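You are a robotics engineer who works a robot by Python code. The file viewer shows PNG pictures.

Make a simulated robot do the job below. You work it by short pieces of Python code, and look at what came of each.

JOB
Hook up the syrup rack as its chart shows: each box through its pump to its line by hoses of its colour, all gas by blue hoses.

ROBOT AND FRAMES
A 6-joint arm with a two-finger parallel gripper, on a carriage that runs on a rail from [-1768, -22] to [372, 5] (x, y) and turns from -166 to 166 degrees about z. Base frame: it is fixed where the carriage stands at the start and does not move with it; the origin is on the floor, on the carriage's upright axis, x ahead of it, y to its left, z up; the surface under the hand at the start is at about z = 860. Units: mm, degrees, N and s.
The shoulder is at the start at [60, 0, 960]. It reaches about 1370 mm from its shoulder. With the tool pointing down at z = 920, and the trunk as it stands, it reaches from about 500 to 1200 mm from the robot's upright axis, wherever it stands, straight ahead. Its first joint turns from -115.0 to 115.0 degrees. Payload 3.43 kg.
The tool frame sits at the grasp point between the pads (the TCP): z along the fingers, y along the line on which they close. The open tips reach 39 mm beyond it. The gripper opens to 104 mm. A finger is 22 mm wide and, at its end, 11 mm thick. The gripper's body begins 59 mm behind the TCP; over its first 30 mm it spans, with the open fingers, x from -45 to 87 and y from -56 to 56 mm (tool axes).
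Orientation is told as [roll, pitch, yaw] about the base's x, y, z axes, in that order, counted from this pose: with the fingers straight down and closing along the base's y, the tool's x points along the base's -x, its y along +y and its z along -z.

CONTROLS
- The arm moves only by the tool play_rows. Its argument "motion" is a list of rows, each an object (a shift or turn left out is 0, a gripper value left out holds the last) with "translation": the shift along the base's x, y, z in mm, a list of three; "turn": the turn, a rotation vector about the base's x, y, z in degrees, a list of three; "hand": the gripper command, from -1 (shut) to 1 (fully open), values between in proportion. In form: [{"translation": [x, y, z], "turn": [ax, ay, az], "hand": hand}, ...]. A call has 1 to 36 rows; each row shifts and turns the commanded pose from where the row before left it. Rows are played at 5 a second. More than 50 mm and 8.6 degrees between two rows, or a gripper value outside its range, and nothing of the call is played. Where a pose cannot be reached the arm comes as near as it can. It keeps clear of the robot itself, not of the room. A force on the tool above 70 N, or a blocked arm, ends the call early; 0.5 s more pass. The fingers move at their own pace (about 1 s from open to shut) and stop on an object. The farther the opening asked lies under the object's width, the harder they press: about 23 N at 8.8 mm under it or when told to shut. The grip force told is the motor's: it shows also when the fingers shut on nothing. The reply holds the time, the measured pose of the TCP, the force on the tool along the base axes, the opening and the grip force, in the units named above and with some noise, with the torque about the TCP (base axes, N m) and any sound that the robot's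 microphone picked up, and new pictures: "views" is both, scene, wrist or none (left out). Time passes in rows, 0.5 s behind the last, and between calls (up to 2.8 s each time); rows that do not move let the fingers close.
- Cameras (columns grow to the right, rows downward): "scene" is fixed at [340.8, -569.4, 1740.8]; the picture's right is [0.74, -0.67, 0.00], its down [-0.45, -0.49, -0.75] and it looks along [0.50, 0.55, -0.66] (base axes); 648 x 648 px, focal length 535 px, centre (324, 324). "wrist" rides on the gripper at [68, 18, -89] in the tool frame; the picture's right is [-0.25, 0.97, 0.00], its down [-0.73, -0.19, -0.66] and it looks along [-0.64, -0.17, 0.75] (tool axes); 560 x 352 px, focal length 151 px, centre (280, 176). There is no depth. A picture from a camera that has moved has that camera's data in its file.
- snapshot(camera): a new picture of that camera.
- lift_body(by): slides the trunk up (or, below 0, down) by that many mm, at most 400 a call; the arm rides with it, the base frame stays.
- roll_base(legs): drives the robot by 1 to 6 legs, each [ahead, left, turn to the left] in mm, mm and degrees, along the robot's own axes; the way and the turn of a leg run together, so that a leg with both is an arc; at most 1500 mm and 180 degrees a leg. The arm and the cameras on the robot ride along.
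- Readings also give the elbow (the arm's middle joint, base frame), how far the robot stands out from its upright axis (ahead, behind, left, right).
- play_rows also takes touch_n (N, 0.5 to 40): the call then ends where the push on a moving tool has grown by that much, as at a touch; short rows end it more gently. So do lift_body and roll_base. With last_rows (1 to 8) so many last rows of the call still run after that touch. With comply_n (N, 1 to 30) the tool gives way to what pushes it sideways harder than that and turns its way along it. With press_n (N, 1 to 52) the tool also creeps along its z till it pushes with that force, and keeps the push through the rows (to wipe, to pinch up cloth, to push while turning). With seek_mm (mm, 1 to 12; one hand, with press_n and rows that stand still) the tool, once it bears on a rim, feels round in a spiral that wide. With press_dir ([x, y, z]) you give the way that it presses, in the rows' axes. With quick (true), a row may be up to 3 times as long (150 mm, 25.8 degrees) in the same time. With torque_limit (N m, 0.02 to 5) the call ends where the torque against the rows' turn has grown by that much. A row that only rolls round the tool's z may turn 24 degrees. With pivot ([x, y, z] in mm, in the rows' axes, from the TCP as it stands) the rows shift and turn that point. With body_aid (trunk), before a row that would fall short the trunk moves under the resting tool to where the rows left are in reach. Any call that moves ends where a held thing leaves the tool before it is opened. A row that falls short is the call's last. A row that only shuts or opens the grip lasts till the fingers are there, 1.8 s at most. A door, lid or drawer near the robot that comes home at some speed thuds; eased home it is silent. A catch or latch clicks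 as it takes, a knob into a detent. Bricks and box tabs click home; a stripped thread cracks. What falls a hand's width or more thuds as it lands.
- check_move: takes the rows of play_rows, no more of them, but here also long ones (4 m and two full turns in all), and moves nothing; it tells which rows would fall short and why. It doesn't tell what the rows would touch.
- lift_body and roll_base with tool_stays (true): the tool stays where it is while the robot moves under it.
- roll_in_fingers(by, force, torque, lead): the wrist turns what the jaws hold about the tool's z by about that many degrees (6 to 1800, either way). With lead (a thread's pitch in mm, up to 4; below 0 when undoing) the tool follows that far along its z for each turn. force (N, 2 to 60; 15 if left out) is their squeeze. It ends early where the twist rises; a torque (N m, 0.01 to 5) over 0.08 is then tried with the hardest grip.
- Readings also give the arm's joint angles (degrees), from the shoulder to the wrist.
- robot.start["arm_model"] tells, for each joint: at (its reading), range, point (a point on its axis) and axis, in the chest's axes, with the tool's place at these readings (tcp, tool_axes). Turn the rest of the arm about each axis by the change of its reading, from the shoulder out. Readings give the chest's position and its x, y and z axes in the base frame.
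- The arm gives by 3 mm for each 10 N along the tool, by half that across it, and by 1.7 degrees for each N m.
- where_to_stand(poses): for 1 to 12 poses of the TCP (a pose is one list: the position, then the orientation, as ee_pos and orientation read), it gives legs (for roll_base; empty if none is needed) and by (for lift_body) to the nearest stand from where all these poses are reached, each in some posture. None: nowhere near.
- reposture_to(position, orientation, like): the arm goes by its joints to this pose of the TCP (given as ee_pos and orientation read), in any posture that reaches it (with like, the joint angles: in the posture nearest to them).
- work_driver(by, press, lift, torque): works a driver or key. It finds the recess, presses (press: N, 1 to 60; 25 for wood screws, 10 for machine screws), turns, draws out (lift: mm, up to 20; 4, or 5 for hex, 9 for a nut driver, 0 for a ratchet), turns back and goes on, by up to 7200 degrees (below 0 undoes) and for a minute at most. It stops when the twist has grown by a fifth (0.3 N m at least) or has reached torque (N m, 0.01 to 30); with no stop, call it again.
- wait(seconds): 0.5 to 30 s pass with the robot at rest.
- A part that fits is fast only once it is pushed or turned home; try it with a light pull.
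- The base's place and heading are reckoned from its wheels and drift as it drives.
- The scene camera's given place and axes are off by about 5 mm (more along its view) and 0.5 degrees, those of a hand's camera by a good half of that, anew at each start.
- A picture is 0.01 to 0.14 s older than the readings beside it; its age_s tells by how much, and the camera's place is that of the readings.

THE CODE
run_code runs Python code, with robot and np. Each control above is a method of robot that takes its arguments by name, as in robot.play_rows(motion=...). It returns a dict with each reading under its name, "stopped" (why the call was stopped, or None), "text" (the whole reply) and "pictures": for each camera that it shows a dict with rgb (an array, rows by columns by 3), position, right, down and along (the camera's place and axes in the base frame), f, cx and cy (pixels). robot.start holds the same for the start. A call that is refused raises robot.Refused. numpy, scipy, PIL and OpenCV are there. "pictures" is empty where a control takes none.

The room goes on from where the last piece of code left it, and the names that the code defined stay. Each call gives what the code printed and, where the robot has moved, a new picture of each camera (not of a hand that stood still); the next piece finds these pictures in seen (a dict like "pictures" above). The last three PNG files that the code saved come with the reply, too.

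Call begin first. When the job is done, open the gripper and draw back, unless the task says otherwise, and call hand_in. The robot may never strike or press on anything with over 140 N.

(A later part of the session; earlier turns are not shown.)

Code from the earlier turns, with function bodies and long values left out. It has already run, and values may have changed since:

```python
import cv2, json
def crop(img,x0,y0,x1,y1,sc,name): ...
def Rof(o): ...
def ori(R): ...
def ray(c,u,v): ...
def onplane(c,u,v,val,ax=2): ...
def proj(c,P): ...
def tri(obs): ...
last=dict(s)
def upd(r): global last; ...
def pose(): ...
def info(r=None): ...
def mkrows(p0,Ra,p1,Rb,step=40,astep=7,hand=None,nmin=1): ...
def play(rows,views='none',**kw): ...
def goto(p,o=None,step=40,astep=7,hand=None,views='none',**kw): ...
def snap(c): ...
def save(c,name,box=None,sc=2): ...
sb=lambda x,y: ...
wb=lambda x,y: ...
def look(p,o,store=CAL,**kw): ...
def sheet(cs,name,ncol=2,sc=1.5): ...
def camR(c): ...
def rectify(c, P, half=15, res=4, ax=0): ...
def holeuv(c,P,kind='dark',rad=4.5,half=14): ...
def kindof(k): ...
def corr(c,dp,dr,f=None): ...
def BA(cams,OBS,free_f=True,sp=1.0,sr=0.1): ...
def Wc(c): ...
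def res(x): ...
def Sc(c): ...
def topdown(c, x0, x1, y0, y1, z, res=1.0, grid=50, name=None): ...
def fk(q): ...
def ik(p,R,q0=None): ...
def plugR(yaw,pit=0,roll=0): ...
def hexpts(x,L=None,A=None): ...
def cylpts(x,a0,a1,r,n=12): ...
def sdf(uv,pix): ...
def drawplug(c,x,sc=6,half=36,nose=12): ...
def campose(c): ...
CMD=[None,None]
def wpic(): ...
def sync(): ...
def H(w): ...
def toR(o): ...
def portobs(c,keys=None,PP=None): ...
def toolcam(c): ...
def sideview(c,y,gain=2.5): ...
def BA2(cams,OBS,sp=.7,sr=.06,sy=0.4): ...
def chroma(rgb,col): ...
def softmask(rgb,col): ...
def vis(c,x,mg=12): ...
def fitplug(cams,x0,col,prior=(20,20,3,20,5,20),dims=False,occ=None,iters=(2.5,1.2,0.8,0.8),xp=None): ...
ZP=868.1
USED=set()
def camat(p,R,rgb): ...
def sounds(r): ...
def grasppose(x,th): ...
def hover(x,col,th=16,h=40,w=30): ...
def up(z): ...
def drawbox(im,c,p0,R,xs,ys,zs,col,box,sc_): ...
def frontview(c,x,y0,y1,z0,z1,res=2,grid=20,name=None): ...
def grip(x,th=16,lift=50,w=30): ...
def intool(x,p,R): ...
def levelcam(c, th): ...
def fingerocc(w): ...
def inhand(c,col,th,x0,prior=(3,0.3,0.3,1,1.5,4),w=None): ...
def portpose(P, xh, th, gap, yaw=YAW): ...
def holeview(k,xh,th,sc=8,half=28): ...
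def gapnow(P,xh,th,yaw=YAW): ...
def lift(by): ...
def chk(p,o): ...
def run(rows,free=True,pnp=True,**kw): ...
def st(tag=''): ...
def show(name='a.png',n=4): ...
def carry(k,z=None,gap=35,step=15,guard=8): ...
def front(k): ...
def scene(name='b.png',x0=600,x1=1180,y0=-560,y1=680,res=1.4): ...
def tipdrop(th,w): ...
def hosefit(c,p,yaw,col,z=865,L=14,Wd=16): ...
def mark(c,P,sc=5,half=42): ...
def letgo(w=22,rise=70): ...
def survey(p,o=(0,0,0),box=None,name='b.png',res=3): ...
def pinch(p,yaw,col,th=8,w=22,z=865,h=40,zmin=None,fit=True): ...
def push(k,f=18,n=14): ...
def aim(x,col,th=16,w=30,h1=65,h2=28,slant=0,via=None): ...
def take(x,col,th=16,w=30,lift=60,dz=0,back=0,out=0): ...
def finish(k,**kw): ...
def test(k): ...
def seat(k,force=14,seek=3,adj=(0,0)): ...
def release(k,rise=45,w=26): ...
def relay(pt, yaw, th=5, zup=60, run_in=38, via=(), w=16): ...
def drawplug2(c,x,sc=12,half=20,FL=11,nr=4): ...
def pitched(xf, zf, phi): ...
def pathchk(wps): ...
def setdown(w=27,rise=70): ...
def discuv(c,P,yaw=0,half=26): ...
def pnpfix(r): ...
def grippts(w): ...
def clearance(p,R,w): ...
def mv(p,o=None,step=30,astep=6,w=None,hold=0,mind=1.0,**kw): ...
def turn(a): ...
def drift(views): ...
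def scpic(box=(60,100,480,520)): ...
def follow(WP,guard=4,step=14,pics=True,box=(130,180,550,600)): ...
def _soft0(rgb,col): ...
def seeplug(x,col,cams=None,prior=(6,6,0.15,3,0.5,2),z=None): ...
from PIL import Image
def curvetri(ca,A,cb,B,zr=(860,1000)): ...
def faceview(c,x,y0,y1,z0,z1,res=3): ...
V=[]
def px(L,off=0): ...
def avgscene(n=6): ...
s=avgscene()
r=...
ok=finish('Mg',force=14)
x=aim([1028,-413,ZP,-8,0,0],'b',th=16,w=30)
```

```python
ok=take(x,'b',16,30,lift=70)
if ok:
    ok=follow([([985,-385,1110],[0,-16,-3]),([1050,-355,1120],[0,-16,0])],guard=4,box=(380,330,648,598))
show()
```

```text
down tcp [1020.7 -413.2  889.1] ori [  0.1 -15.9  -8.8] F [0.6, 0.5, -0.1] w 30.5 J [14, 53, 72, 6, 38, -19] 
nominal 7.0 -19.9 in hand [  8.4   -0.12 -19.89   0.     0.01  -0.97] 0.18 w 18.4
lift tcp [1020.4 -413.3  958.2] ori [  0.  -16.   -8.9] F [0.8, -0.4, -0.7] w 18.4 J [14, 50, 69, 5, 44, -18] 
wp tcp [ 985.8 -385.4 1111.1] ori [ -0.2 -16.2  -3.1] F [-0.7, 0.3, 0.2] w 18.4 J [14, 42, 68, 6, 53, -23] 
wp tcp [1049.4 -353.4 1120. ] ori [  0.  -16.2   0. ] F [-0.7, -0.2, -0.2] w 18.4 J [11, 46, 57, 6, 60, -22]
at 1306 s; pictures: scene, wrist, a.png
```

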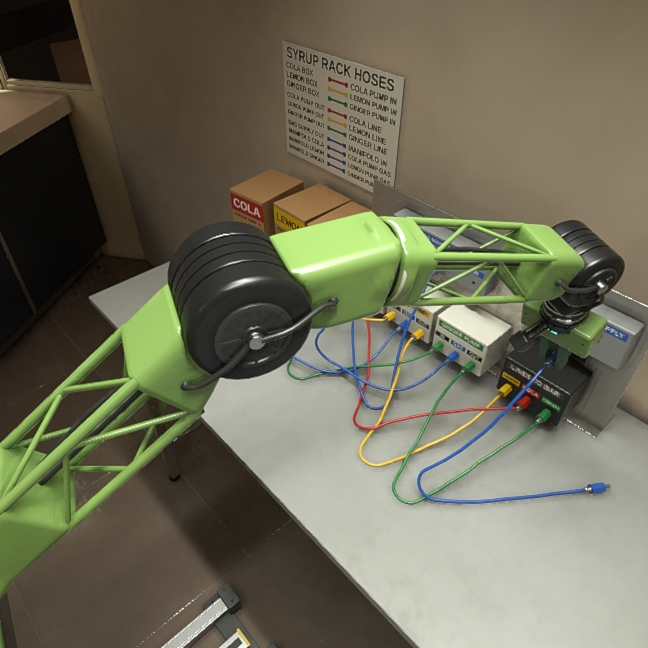

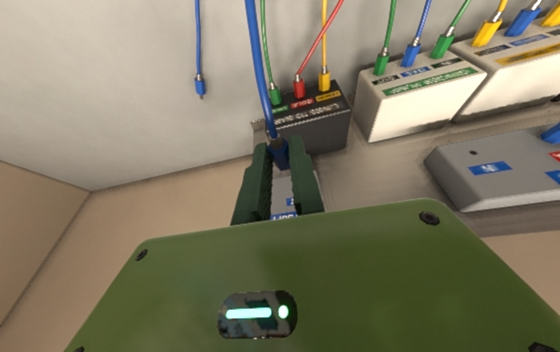

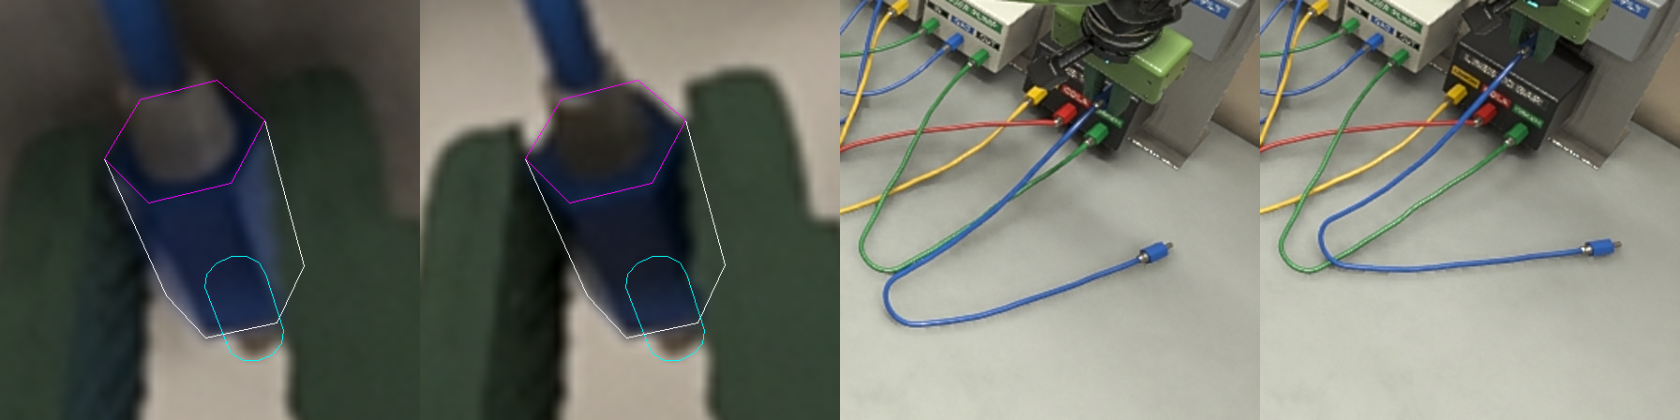

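```python
ok=carry('Sup',z=1105)
if ok: front('Sup')
scpic((380,280,648,548))
show()
```

```text
over tcp [1098.7 -351.8 1106.1] ori [  0.1 -16.1   0.4] F [0.5, 0.6, 0.2] w 18.4 J [10, 52, 46, 5, 65, -21] 
[] None
front tcp [1128.5 -351.5 1093. ] ori [  0.1 -16.2   0.5] F [-0.1, -0.7, 0.3] w 18.4 J [9, 57, 38, 5, 69, -20] 
[-4.51 -0.09 -0.04]
at 1311 s; pictures: scene, wrist, a.png
```

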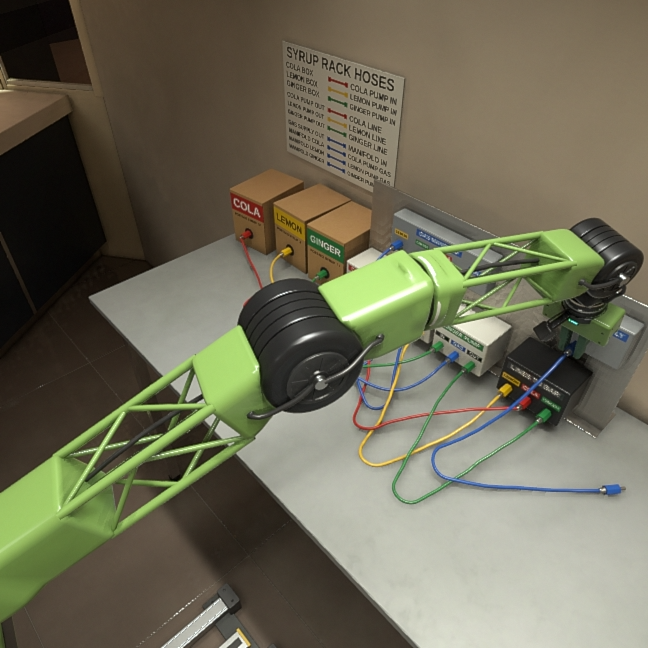

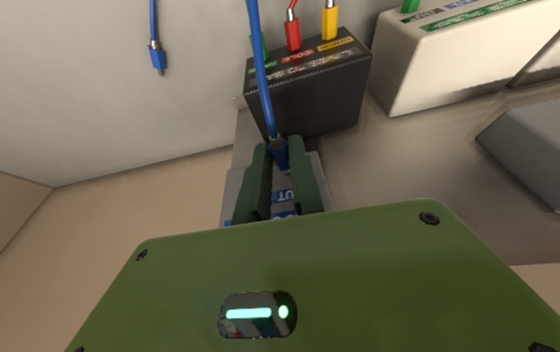

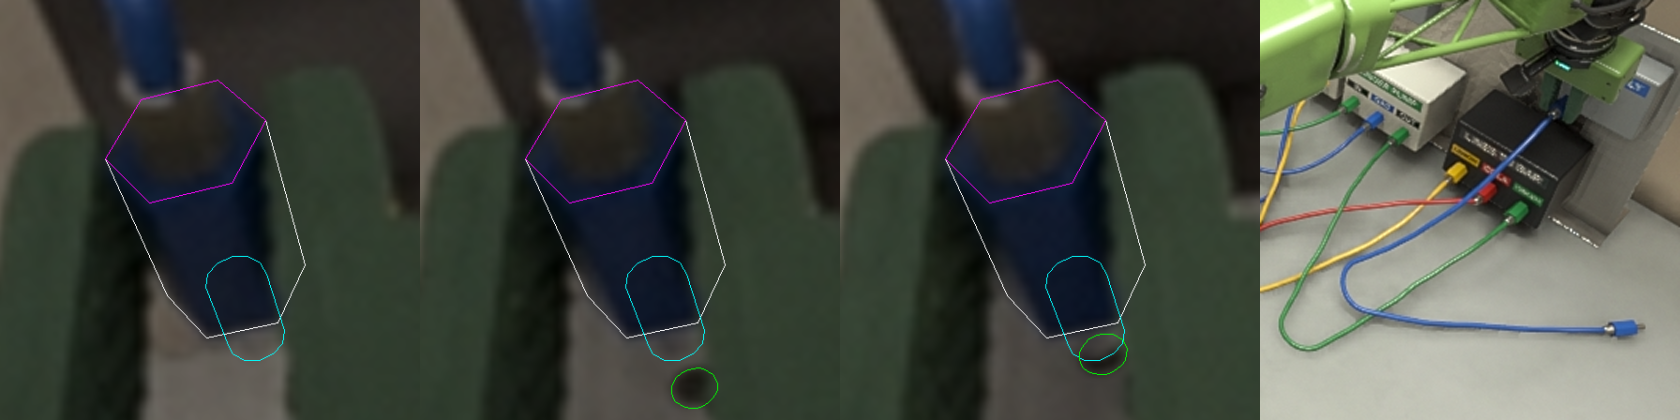

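```python
ok=finish('Sup',force=14);print(ok)
scpic((448,260,648,460))
show()
```

```text
['heard: snap']
STOPPED stopped in row 5: it sank and bears again, or is held from two sides; the commanded pose is now the measured one
seat Sup [12.41  0.25 -0.3 ] snap True ['mean force: [-5.35, -0.08, -0.81]', 'the tool went since the first touch: [7.0, 0.1, 1.1]']
 tcp [1146.5 -350.9 1094.4] ori [ -0.  -13.3   0.6] F [-2.6, -1.7, 0.0] w 18.4 J [9, 63, 23, 4, 80, -19] STOP
pull held True [12.14 -0.05 -0.58] push True [12.18 -0.08 -0.6 ]
clear tcp [1138.3 -350.6 1139.9] ori [ -0.1 -15.7   0.7] F [0.0, -1.1, 0.7] w 25.8 J [9, 60, 24, 5, 80, -19] 
True
at 1322 s; pictures: scene, wrist, a.png
```

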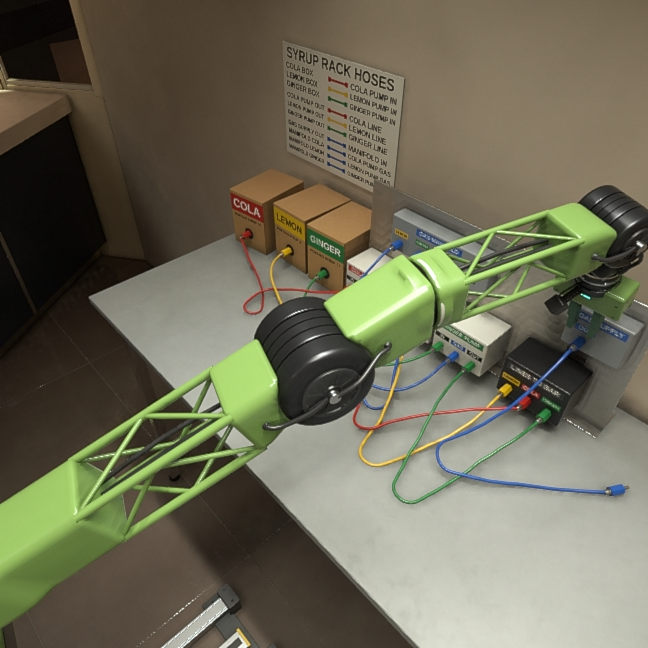

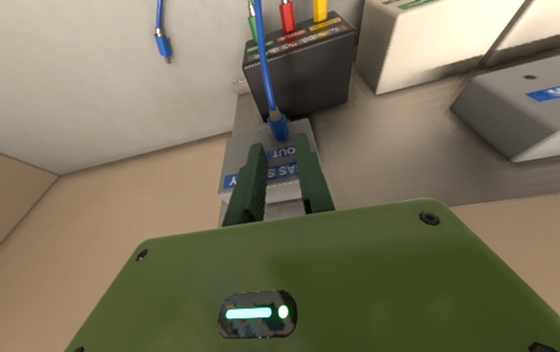

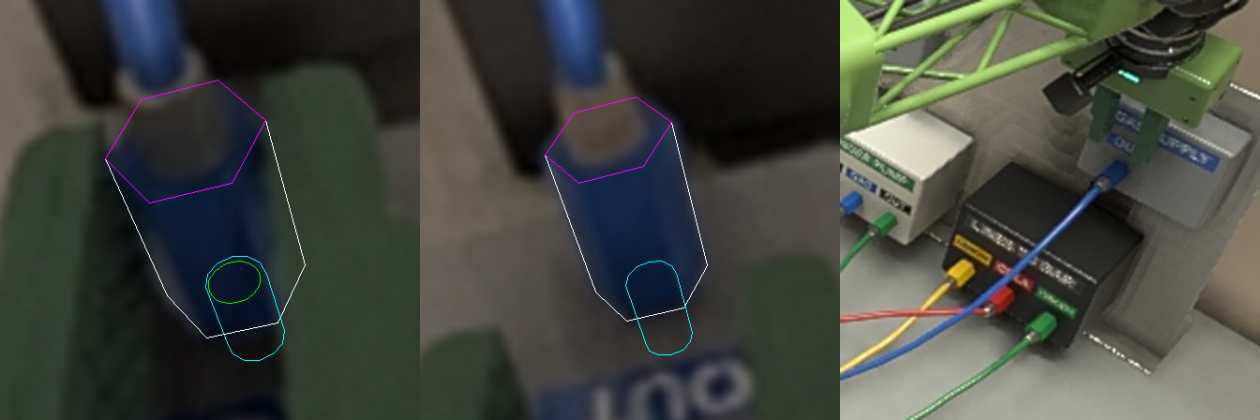

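```python
print(onplane(last['c'],164,48,ZP),onplane(Sc(snap('scene')),617,490.5,ZP))
mv(CMD[0]+[-70,0,30],[0,-16,0],step=15)
mv([1020,-480,1140],[0,-16,-20],w=30)
c=mv([1030,-490,1030],[0,-16,-25],hold=1)['c']
topdown(c,950,1230,-660,-380,867,3,50,'b.png')
for th in (16,22): pathchk([([1085,-515,980],[0,-th,-28]),([1085,-515,888],[0,-th,-28])])
```

```text
[1099.17 -528.6   868.1 ] [1096.41 -529.25  868.1 ]
[1085, -515, 980] [0, -16, -28] [17. 61. 43. -1. 60.  2.] 0.0
[1085, -515, 888] [0, -16, -28] [17. 64. 48. -1. 52.  2.] 0.0
every row is in reach 4
[1085, -515, 980] [0, -22, -28] [17. 58. 50. -1. 50.  2.] 0.0
[1085, -515, 888] [0, -22, -28] [17. 62. 54. -1. 42.  2.] 0.0
every row is in reach 4
at 1327 s; pictures: scene, wrist, b.png
```

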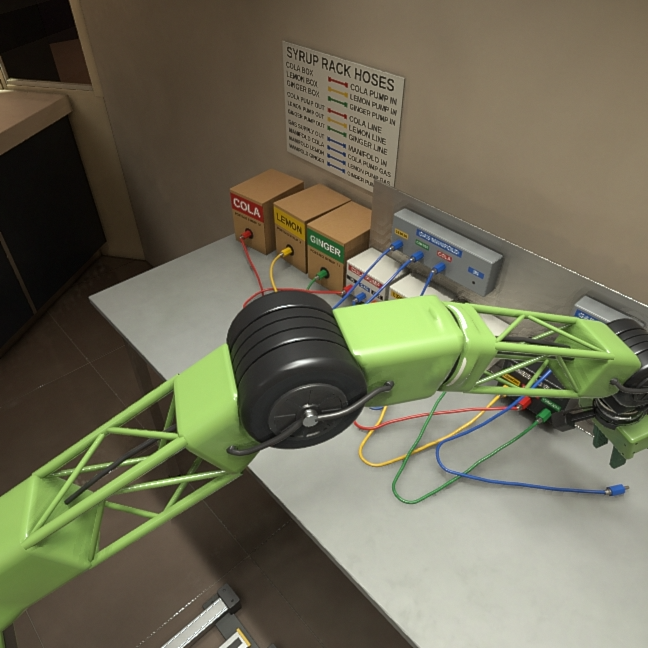

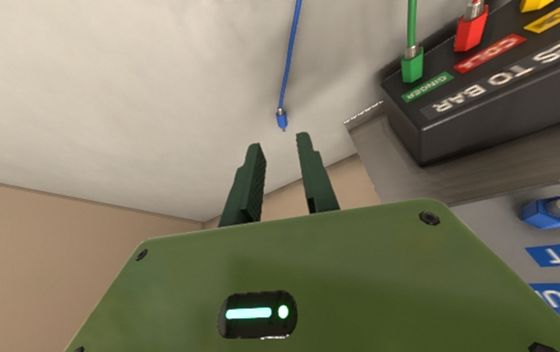

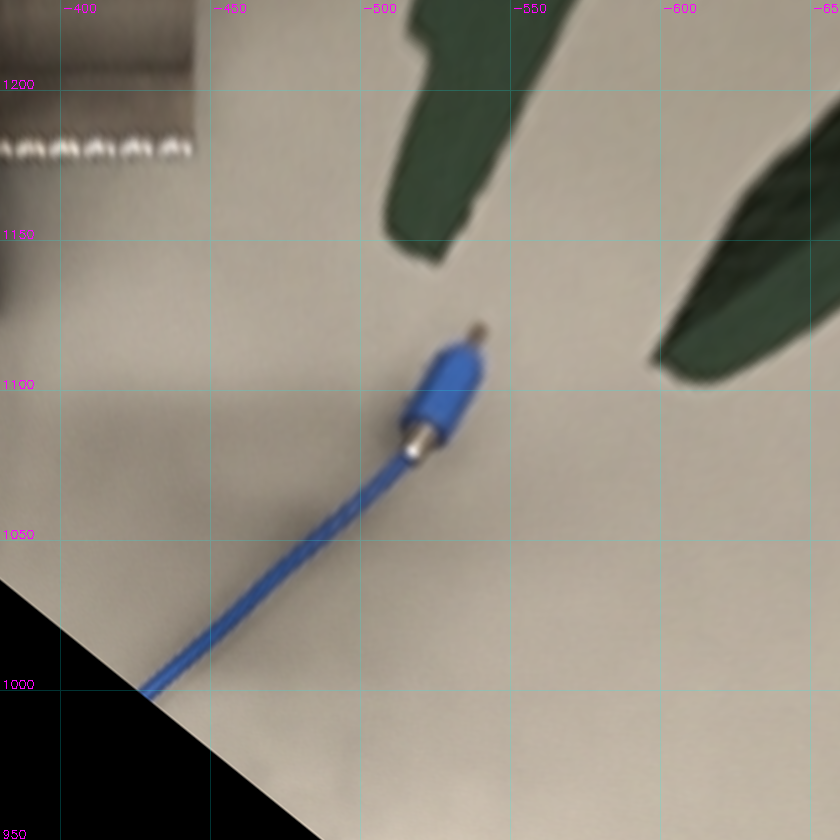

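```python
mv([1088,-523,985],[0,-16,-28],w=30)
x=aim([1097,-527,ZP,-28,0,0],'b',th=16,w=30)
show()
```

```text
fit [1093.81 -526.12  868.08  -28.86   -0.05    0.68] 0.077
fit [1093.38 -525.59  868.07  -28.79   -0.04    0.25] 0.088
aim tcp [1089.4 -522.4  917.3] ori [  0.  -16.2 -28.9] F [-0.6, -0.4, 0.2] w 29.9 J [17, 63, 44, 0, 56, 2]
at 1331 s; pictures: scene, wrist, a.png
```

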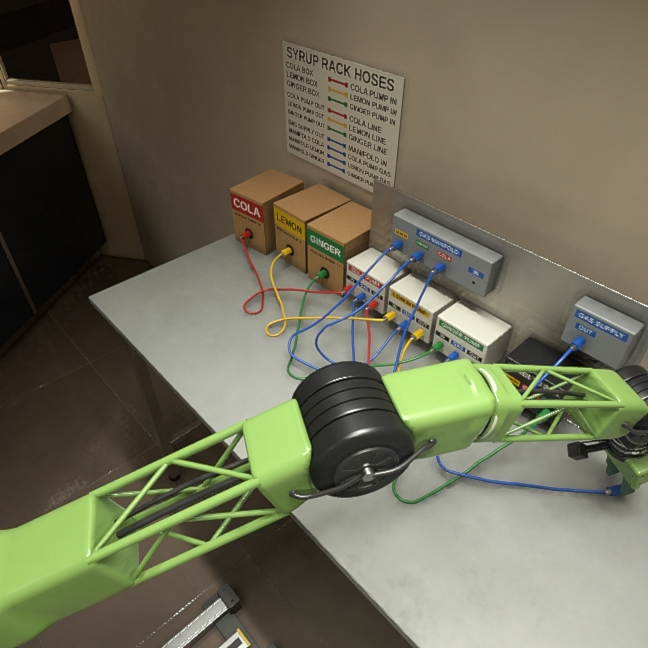

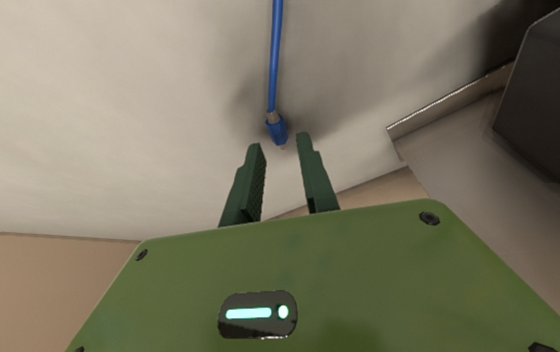

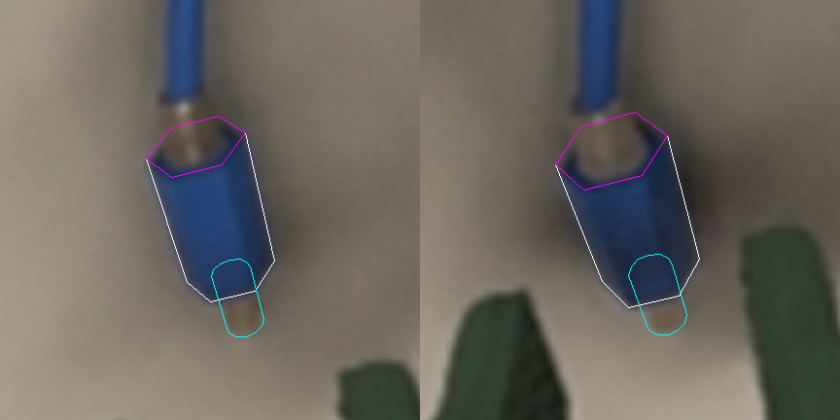

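```python
ok=take(x,'b',16,30,lift=70)
if ok:
    ok=follow([([990,-490,1080],[0,-16,-25]),([930,-380,1200],[0,-16,-15]),([950,-200,1200],[0,-16,0]),([1040,-120,1140],[0,-16,1])],guard=4,box=(350,250,630,530))
show()
```

```text
down tcp [1087.  -523.2  890.6] ori [  0.  -16.1 -29.1] F [0.4, -0.4, -0.2] w 29.9 J [17, 64, 46, 0, 53, 2] 
nominal 6.7 -19.9 in hand [  9.67   0.05 -19.93   0.    -0.01   0.24] 0.13 w 18.5
lift tcp [1086.2 -524.4  957.7] ori [  0.1 -16.2 -28.5] F [-0.1, 0.8, -0.8] w 18.5 J [17, 62, 42, 0, 58, 2] 
wp tcp [ 990.2 -490.4 1079. ] ori [  0.1 -16.2 -24.9] F [-0.1, 0.1, -0.1] w 18.5 J [18, 47, 61, 1, 54, -3] 
wp tcp [ 930.5 -380.4 1200.9] ori [  0. -16. -15.] F [0.6, -0.5, -0.6] w 18.5 J [14, 35, 71, 2, 57, -9] 
wp tcp [ 950.2 -200.7 1199.7] ori [  0.3 -15.8   0.2] F [-0.3, 0.6, 0.3] w 18.5 J [3, 32, 77, 4, 54, -15] 
wp tcp [1040.4 -120.7 1139.7] ori [ -0.2 -16.1   0.9] F [-0.2, -0.6, 0.1] w 18.5 J [-2, 40, 69, 2, 54, -9]
at 1354 s; pictures: scene, wrist, a.png
```

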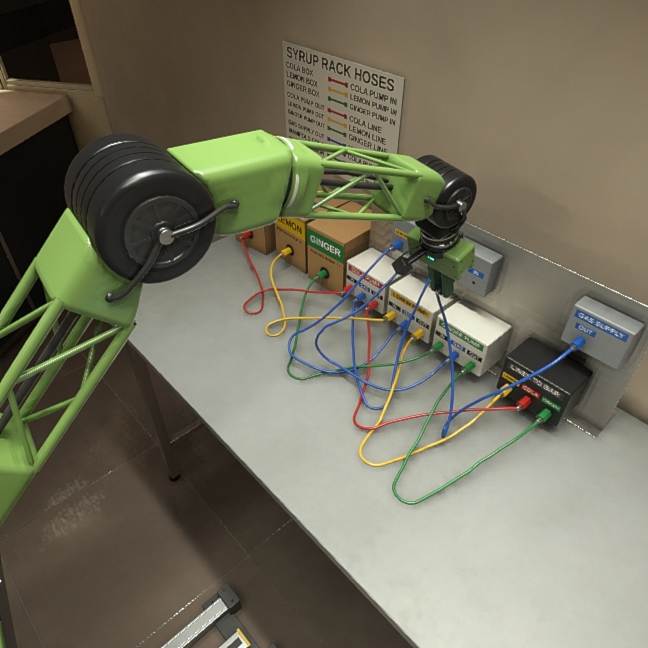

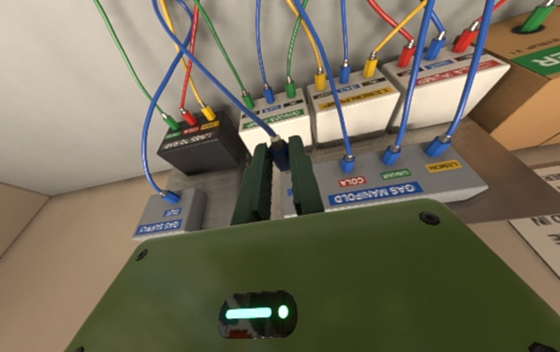

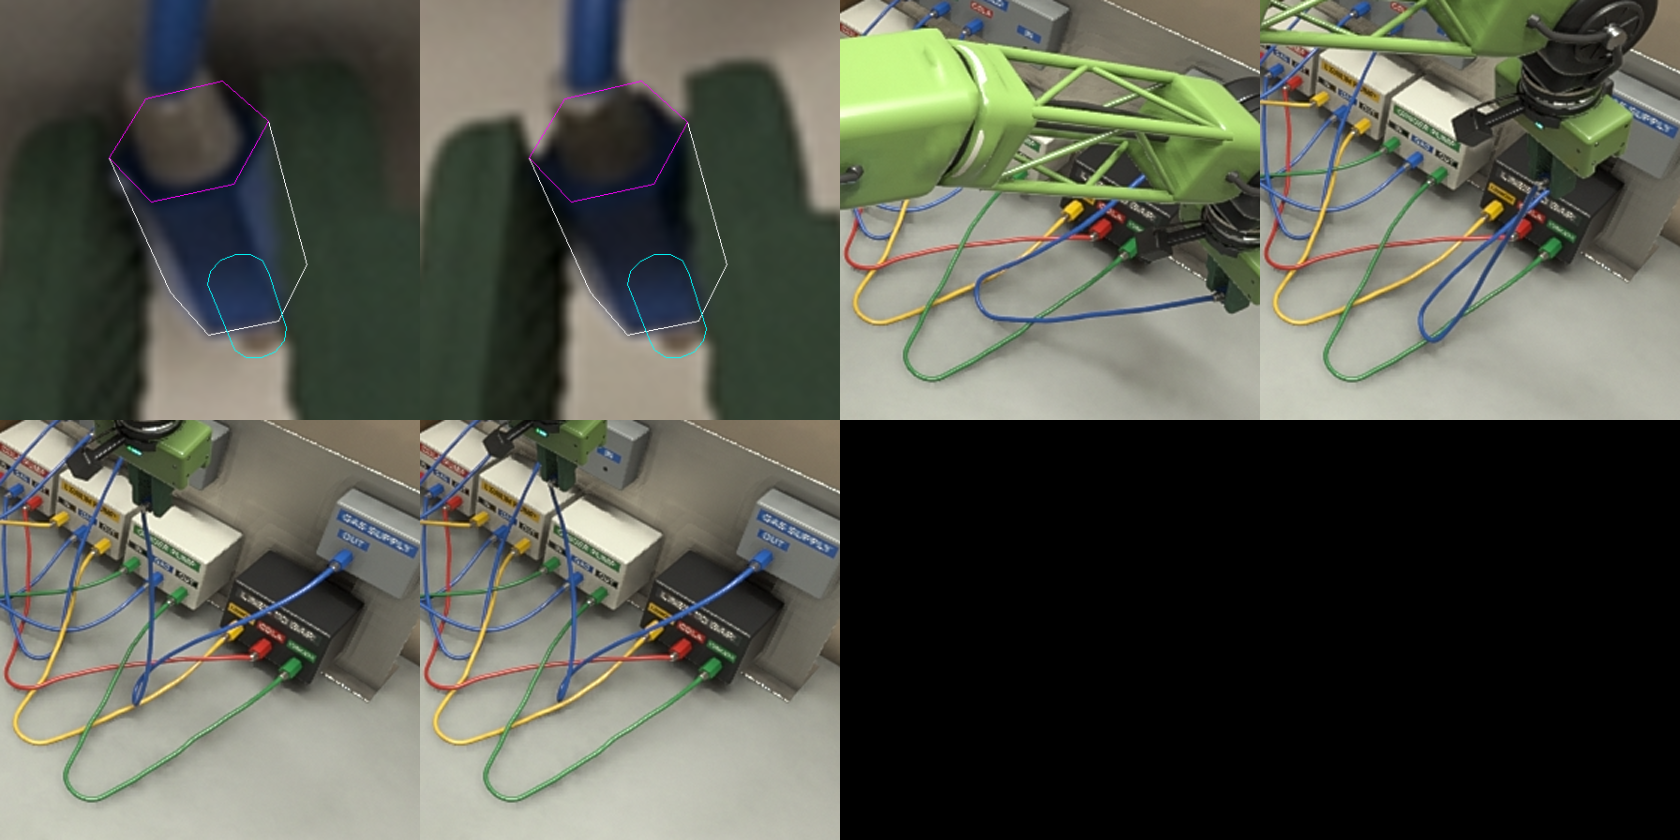

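```python
ok=carry('Min',z=1110)
if ok: front('Min')
scpic((380,200,620,440))
show()
```

```text
over tcp [1092.7 -118.8 1109. ] ori [  0.3 -16.3   0.7] F [0.1, 0.4, -0.2] w 18.5 J [-2, 45, 61, 2, 56, -8] 
[] None
front tcp [1124.1 -116.4 1093.5] ori [ -0.1 -15.9   0.9] F [-0.4, 0.3, 0.0] w 18.5 J [-3, 49, 55, 2, 59, -7] 
[-4.77  0.38  0.16]
at 1358 s; pictures: scene, wrist, a.png
```

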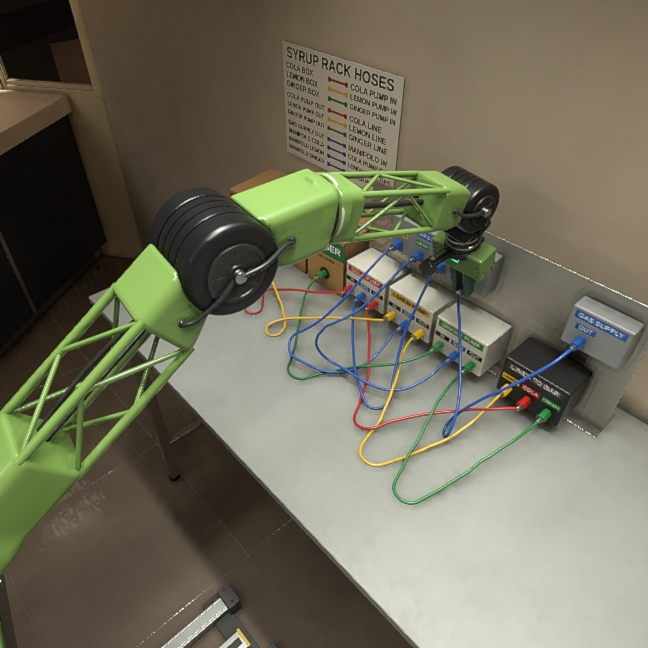

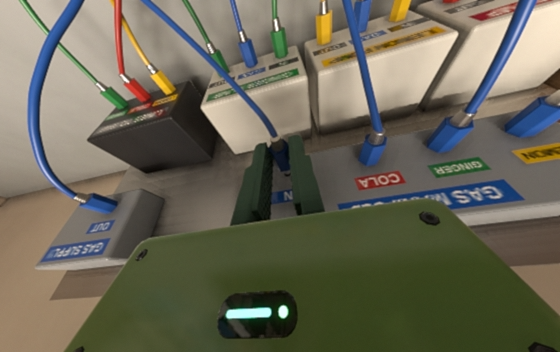

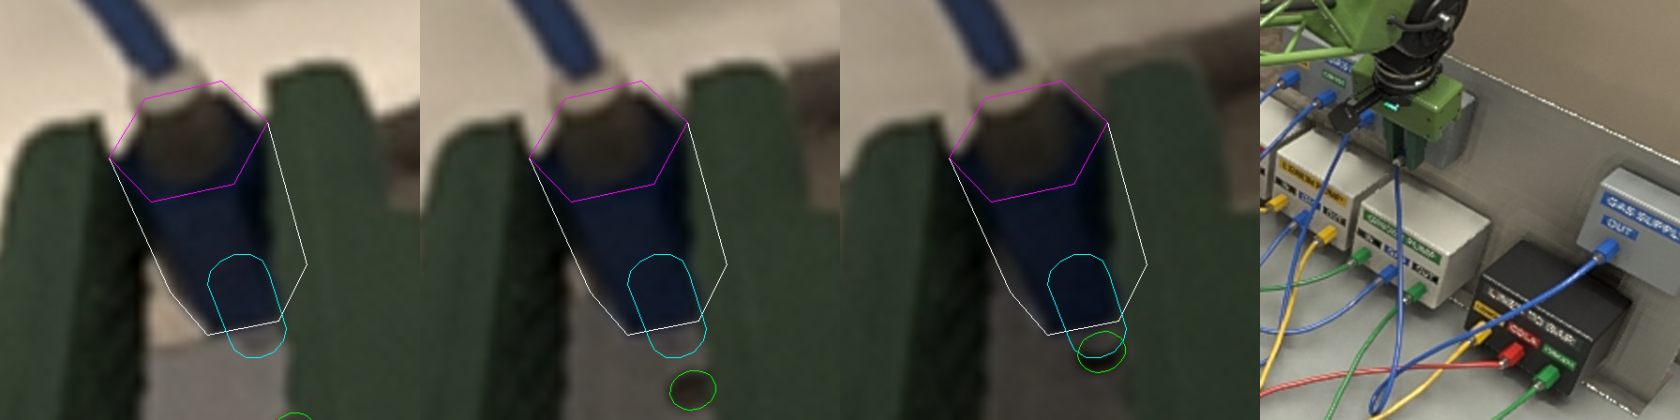

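```python
ok=finish('Min',force=14);print(ok)
scpic((380,180,580,380))
show()
```

```text
['heard: snap']
STOPPED stopped in row 5: it sank and bears again, or is held from two sides; the commanded pose is now the measured one
seat Min [11.91 -0.34  0.91] snap True ['mean force: [-5.03, -0.58, 0.43]', 'the tool went since the first touch: [9.8, 0.4, 1.4]']
 tcp [1141.6 -116.6 1095.6] ori [ -0.2 -13.6   0.4] F [-1.8, 0.2, 0.7] w 18.5 J [-3, 52, 47, 1, 66, -6] STOP
pull held True [12.09  0.32  0.38] push True [12.49  0.11  1.12]
clear tcp [1134.5 -116.6 1139.2] ori [ -0.1 -16.2   0.4] F [0.2, -0.1, 0.7] w 25.8 J [-3, 50, 48, 1, 65, -7] 
True
at 1369 s; pictures: scene, wrist, a.png
```

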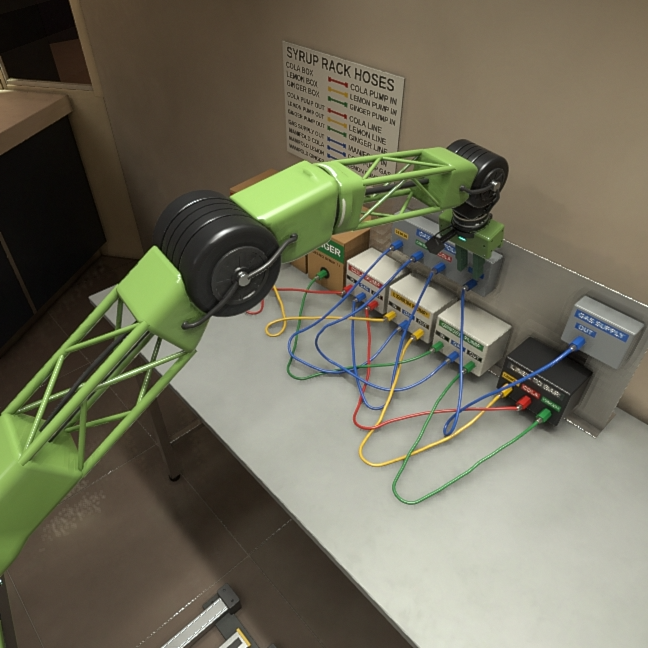

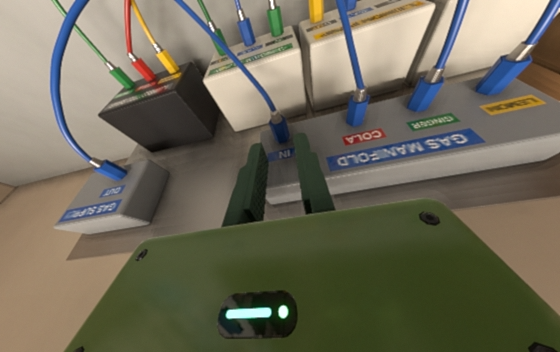

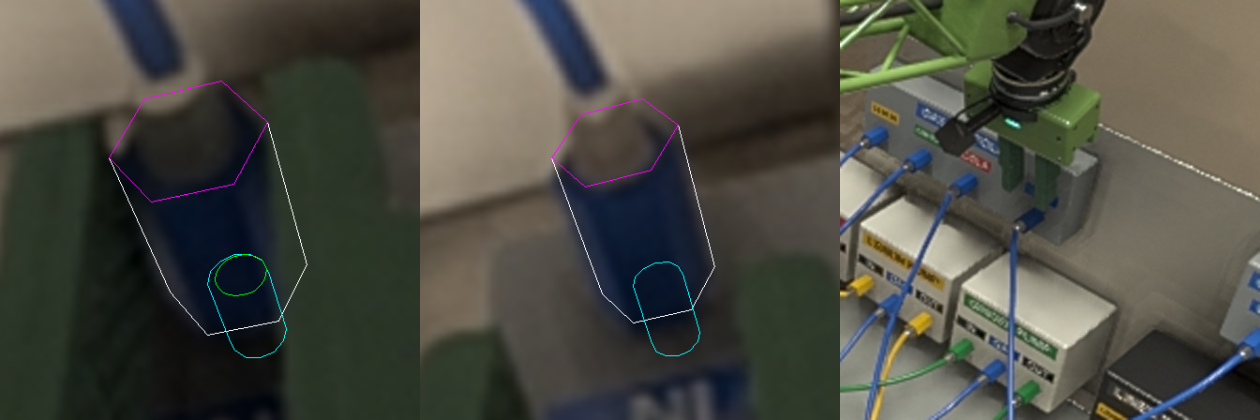

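```python
mv(CMD[0]+[-60,0,25],[0,-22,0],step=15)
W=[]
for p,o in [([1060,-340,1140],[0,-28,0]),([1070,-220,1140],[0,-28,0]),([1070,-120,1145],[0,-28,0]),([1070,45,1150],[0,-28,0])]:
    mv([p[0],p[1],1160],o,w=104);W.append(mv(p,o,hold=1,pnp=False)['c'])
def plan(c,y0,y1,z=922,x0=1050,x1=1135,res=4):
    xs=np.arange(x1,x0,-1/res);ys=np.arange(y1,y0,-1/res);Y,X=np.meshgrid(ys,xs)
    uv=proj(c,np.stack([X,Y,0*X+z],-1)).astype(np.float32)-.5
    im=cv2.remap(c['rgb'],uv[...,0],uv[...,1],cv2.INTER_CUBIC)
    for xx in (1113.5,1087.5):
        f=lambda y:(int((y1-y)*res),int((x1-(xx-0.0131*(y+40)))*res));cv2.line(im,f(y0),f(y1),(255,0,255),1)
    return im
Image.fromarray(np.vstack([plan(V[1],-390,-20),plan(W[1],-390,-20),plan(V[2],-390,-20),plan(W[2],-390,-20)])).save('a.png')
Image.fromarray(np.vstack([plan(V[3],-160,210),plan(W[3],-160,210)])).save('b.png')
```

```text
at 1380 s; pictures: scene, wrist, a.png, b.png
```

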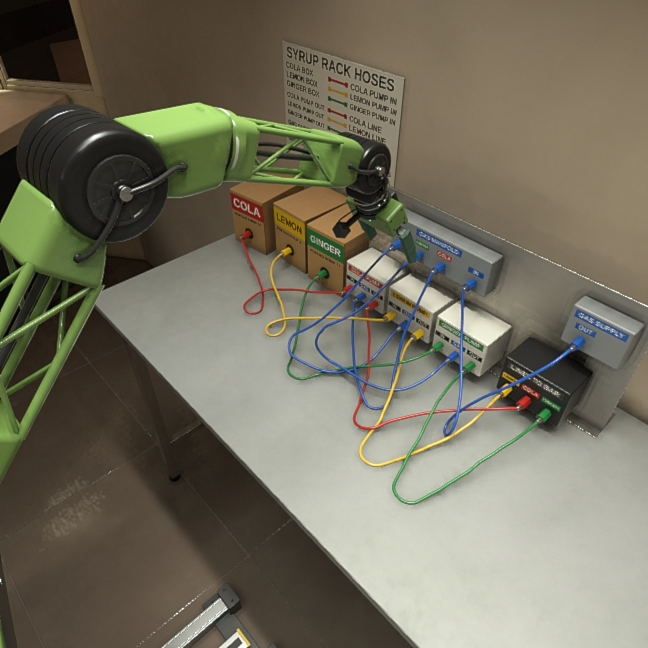

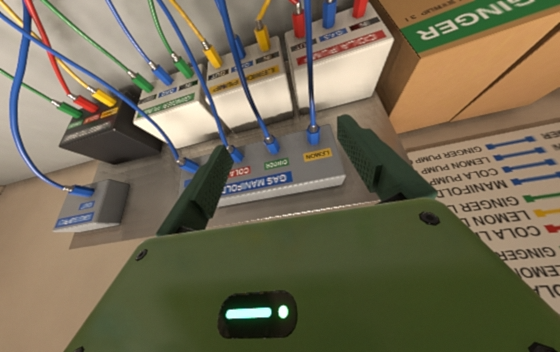

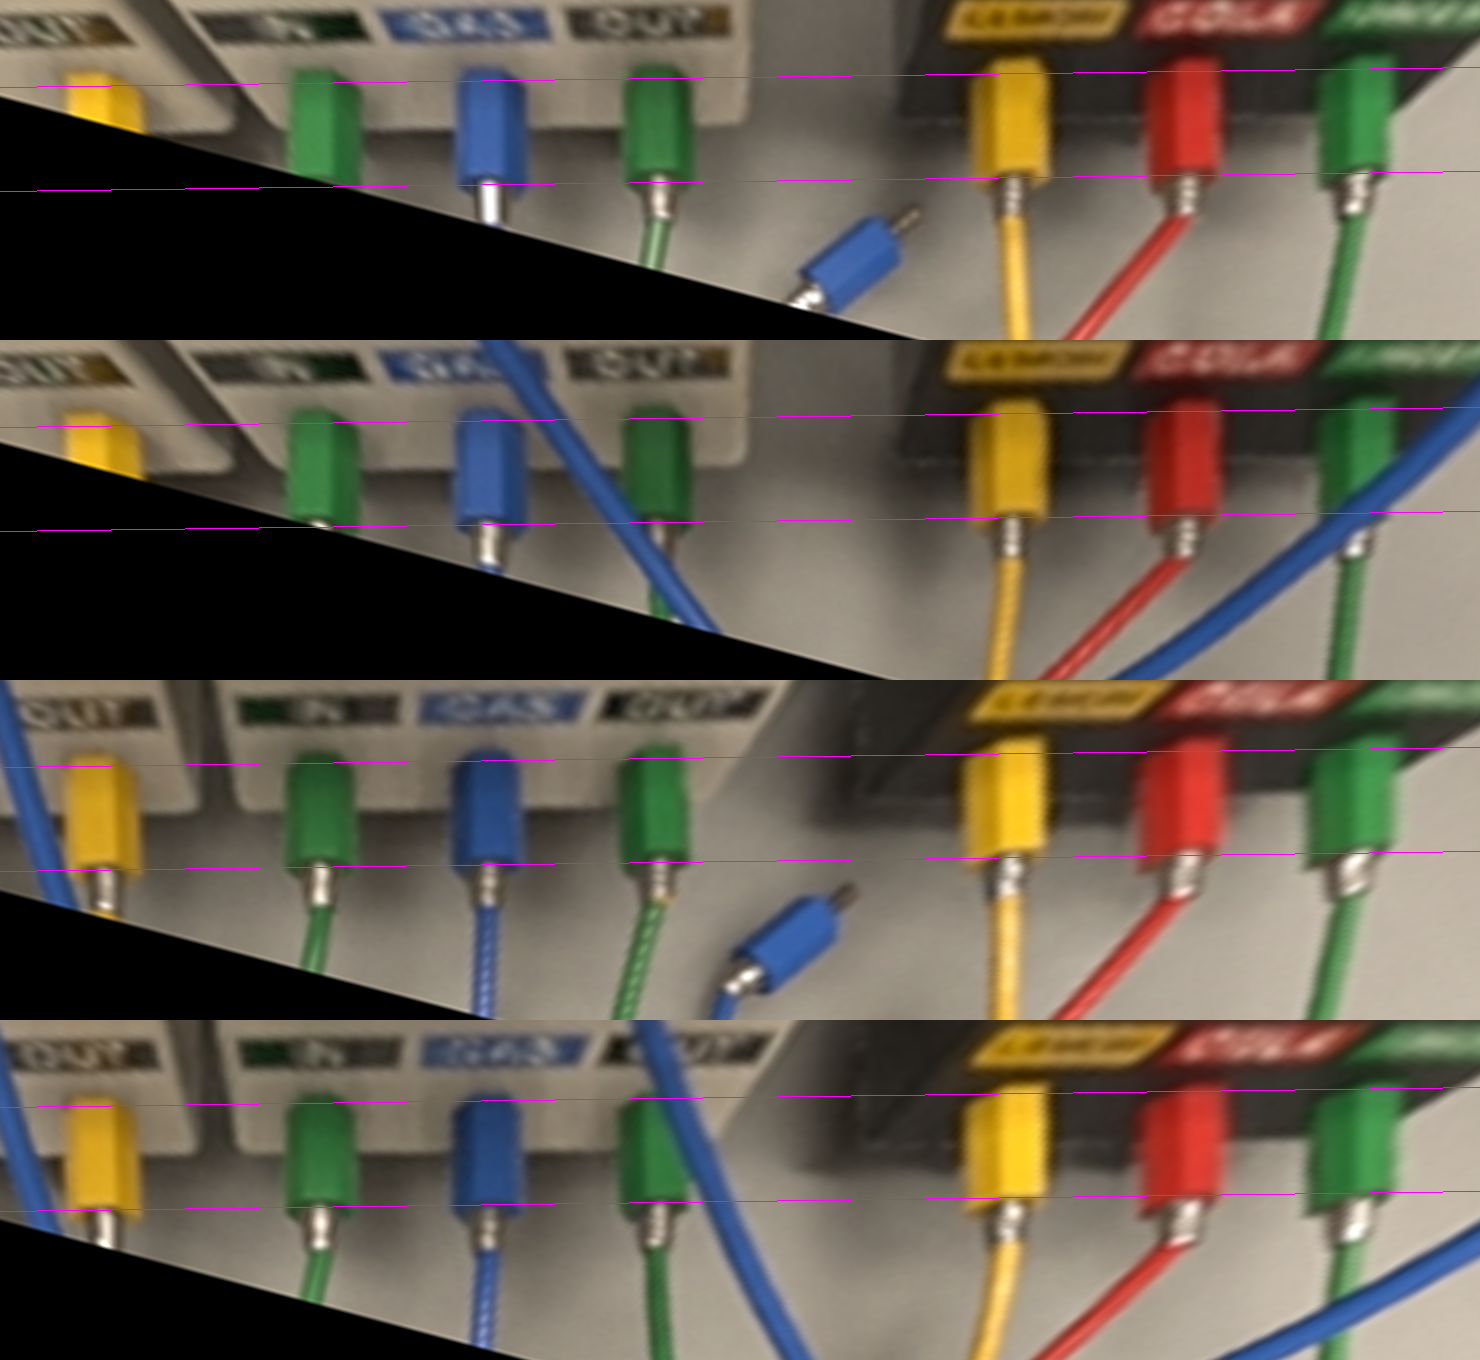

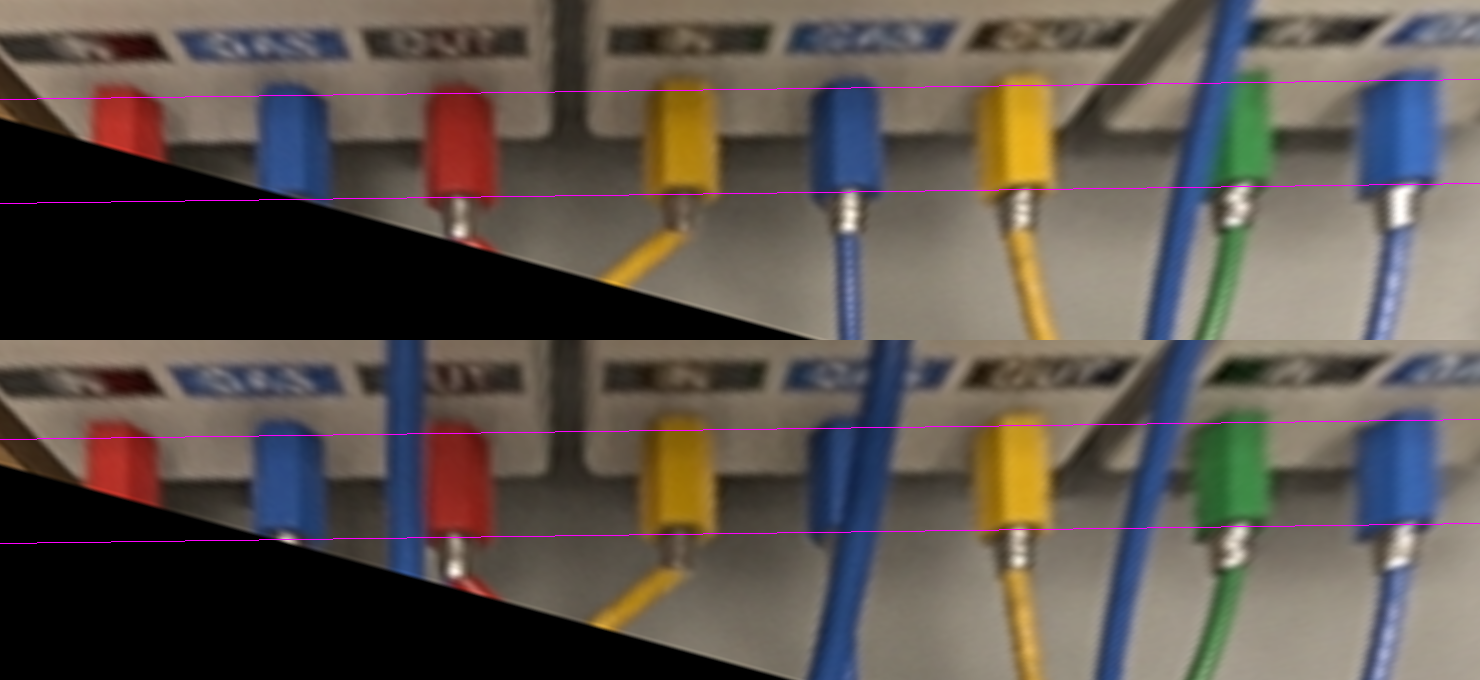

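```python
mv([980,40,1220],[0,-20,0],w=104)
mv([700,100,1260],[0,-10,5])
r=upd(robot.wait(seconds=5));print(sounds(r));st()
s=avgscene(6)
Image.fromarray(cv2.resize(s['rgb'][160:520,215:648],None,fx=3.2,fy=3.2,interpolation=cv2.INTER_CUBIC)).save('a.png')
Image.fromarray(cv2.resize(s['rgb'][35:200,270:415],None,fx=6,fy=6,interpolation=cv2.INTER_CUBIC)).save('b.png')
```

```text
[]
Traceback (most recent call last):
  File "code157", line 3, in <module>
    r=upd(robot.wait(seconds=5));print(sounds(r));st()
                                                  ~~^^
  File "code29", line 31, in st
    print(tag,'tcp',c['tcp'].round(1),'ori',ori(c['R']).round(1),'F',r['wrist_force'],'w',r['grip_width'],'J',[int(j) for j in np.array(r['joint angles'])[JI]],'STOP' if r['stopped'] else '')
                    ~^^^^^^^
TypeError: 'NoneType' object is not subscriptable
at 1389 s; pictures: scene, wrist
```

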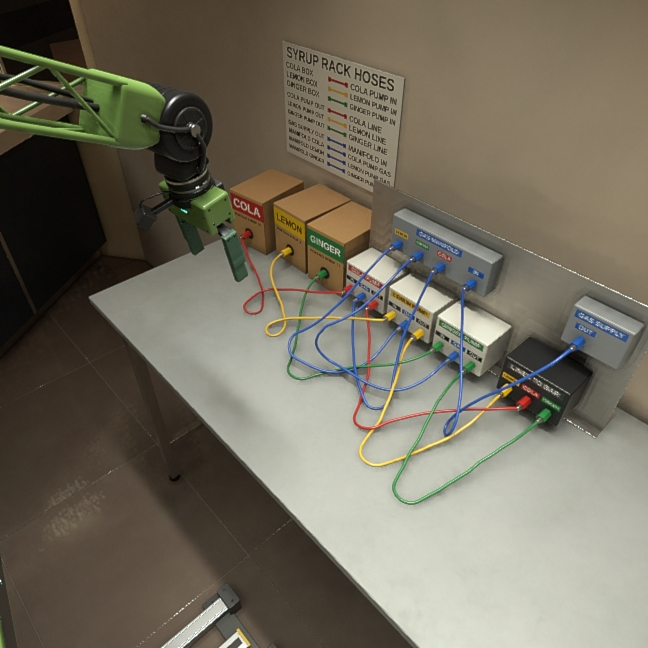

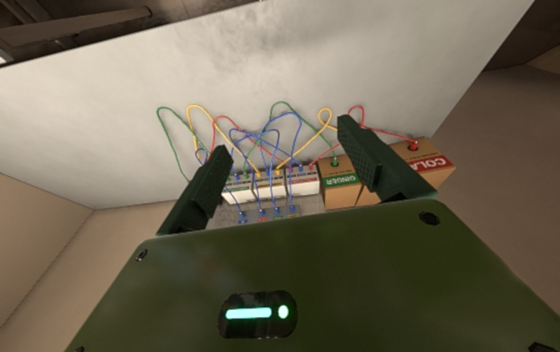

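```python
print(r['ee_pos'],r['grip_width'],r['wrist_force'],len(USED))
s=avgscene(6)
Image.fromarray(cv2.resize(s['rgb'][160:520,215:648],None,fx=3.2,fy=3.2,interpolation=cv2.INTER_CUBIC)).save('a.png')
Image.fromarray(cv2.resize(s['rgb'][35:200,270:415],None,fx=6,fy=6,interpolation=cv2.INTER_CUBIC)).save('b.png')
s0=robot.start['pictures']['scene']['rgb']
Image.fromarray(cv2.resize(np.hstack([s0[160:310,220:390],s['rgb'][160:310,220:390]]),None,fx=4,fy=4,interpolation=cv2.INTER_CUBIC)).save('c.png')
```

```text
[701.0, 97.4, 1258.9] 103.9 [-0.8, -0.9, -0.4] 20
at 1389 s; pictures: a.png, b.png, c.png
```

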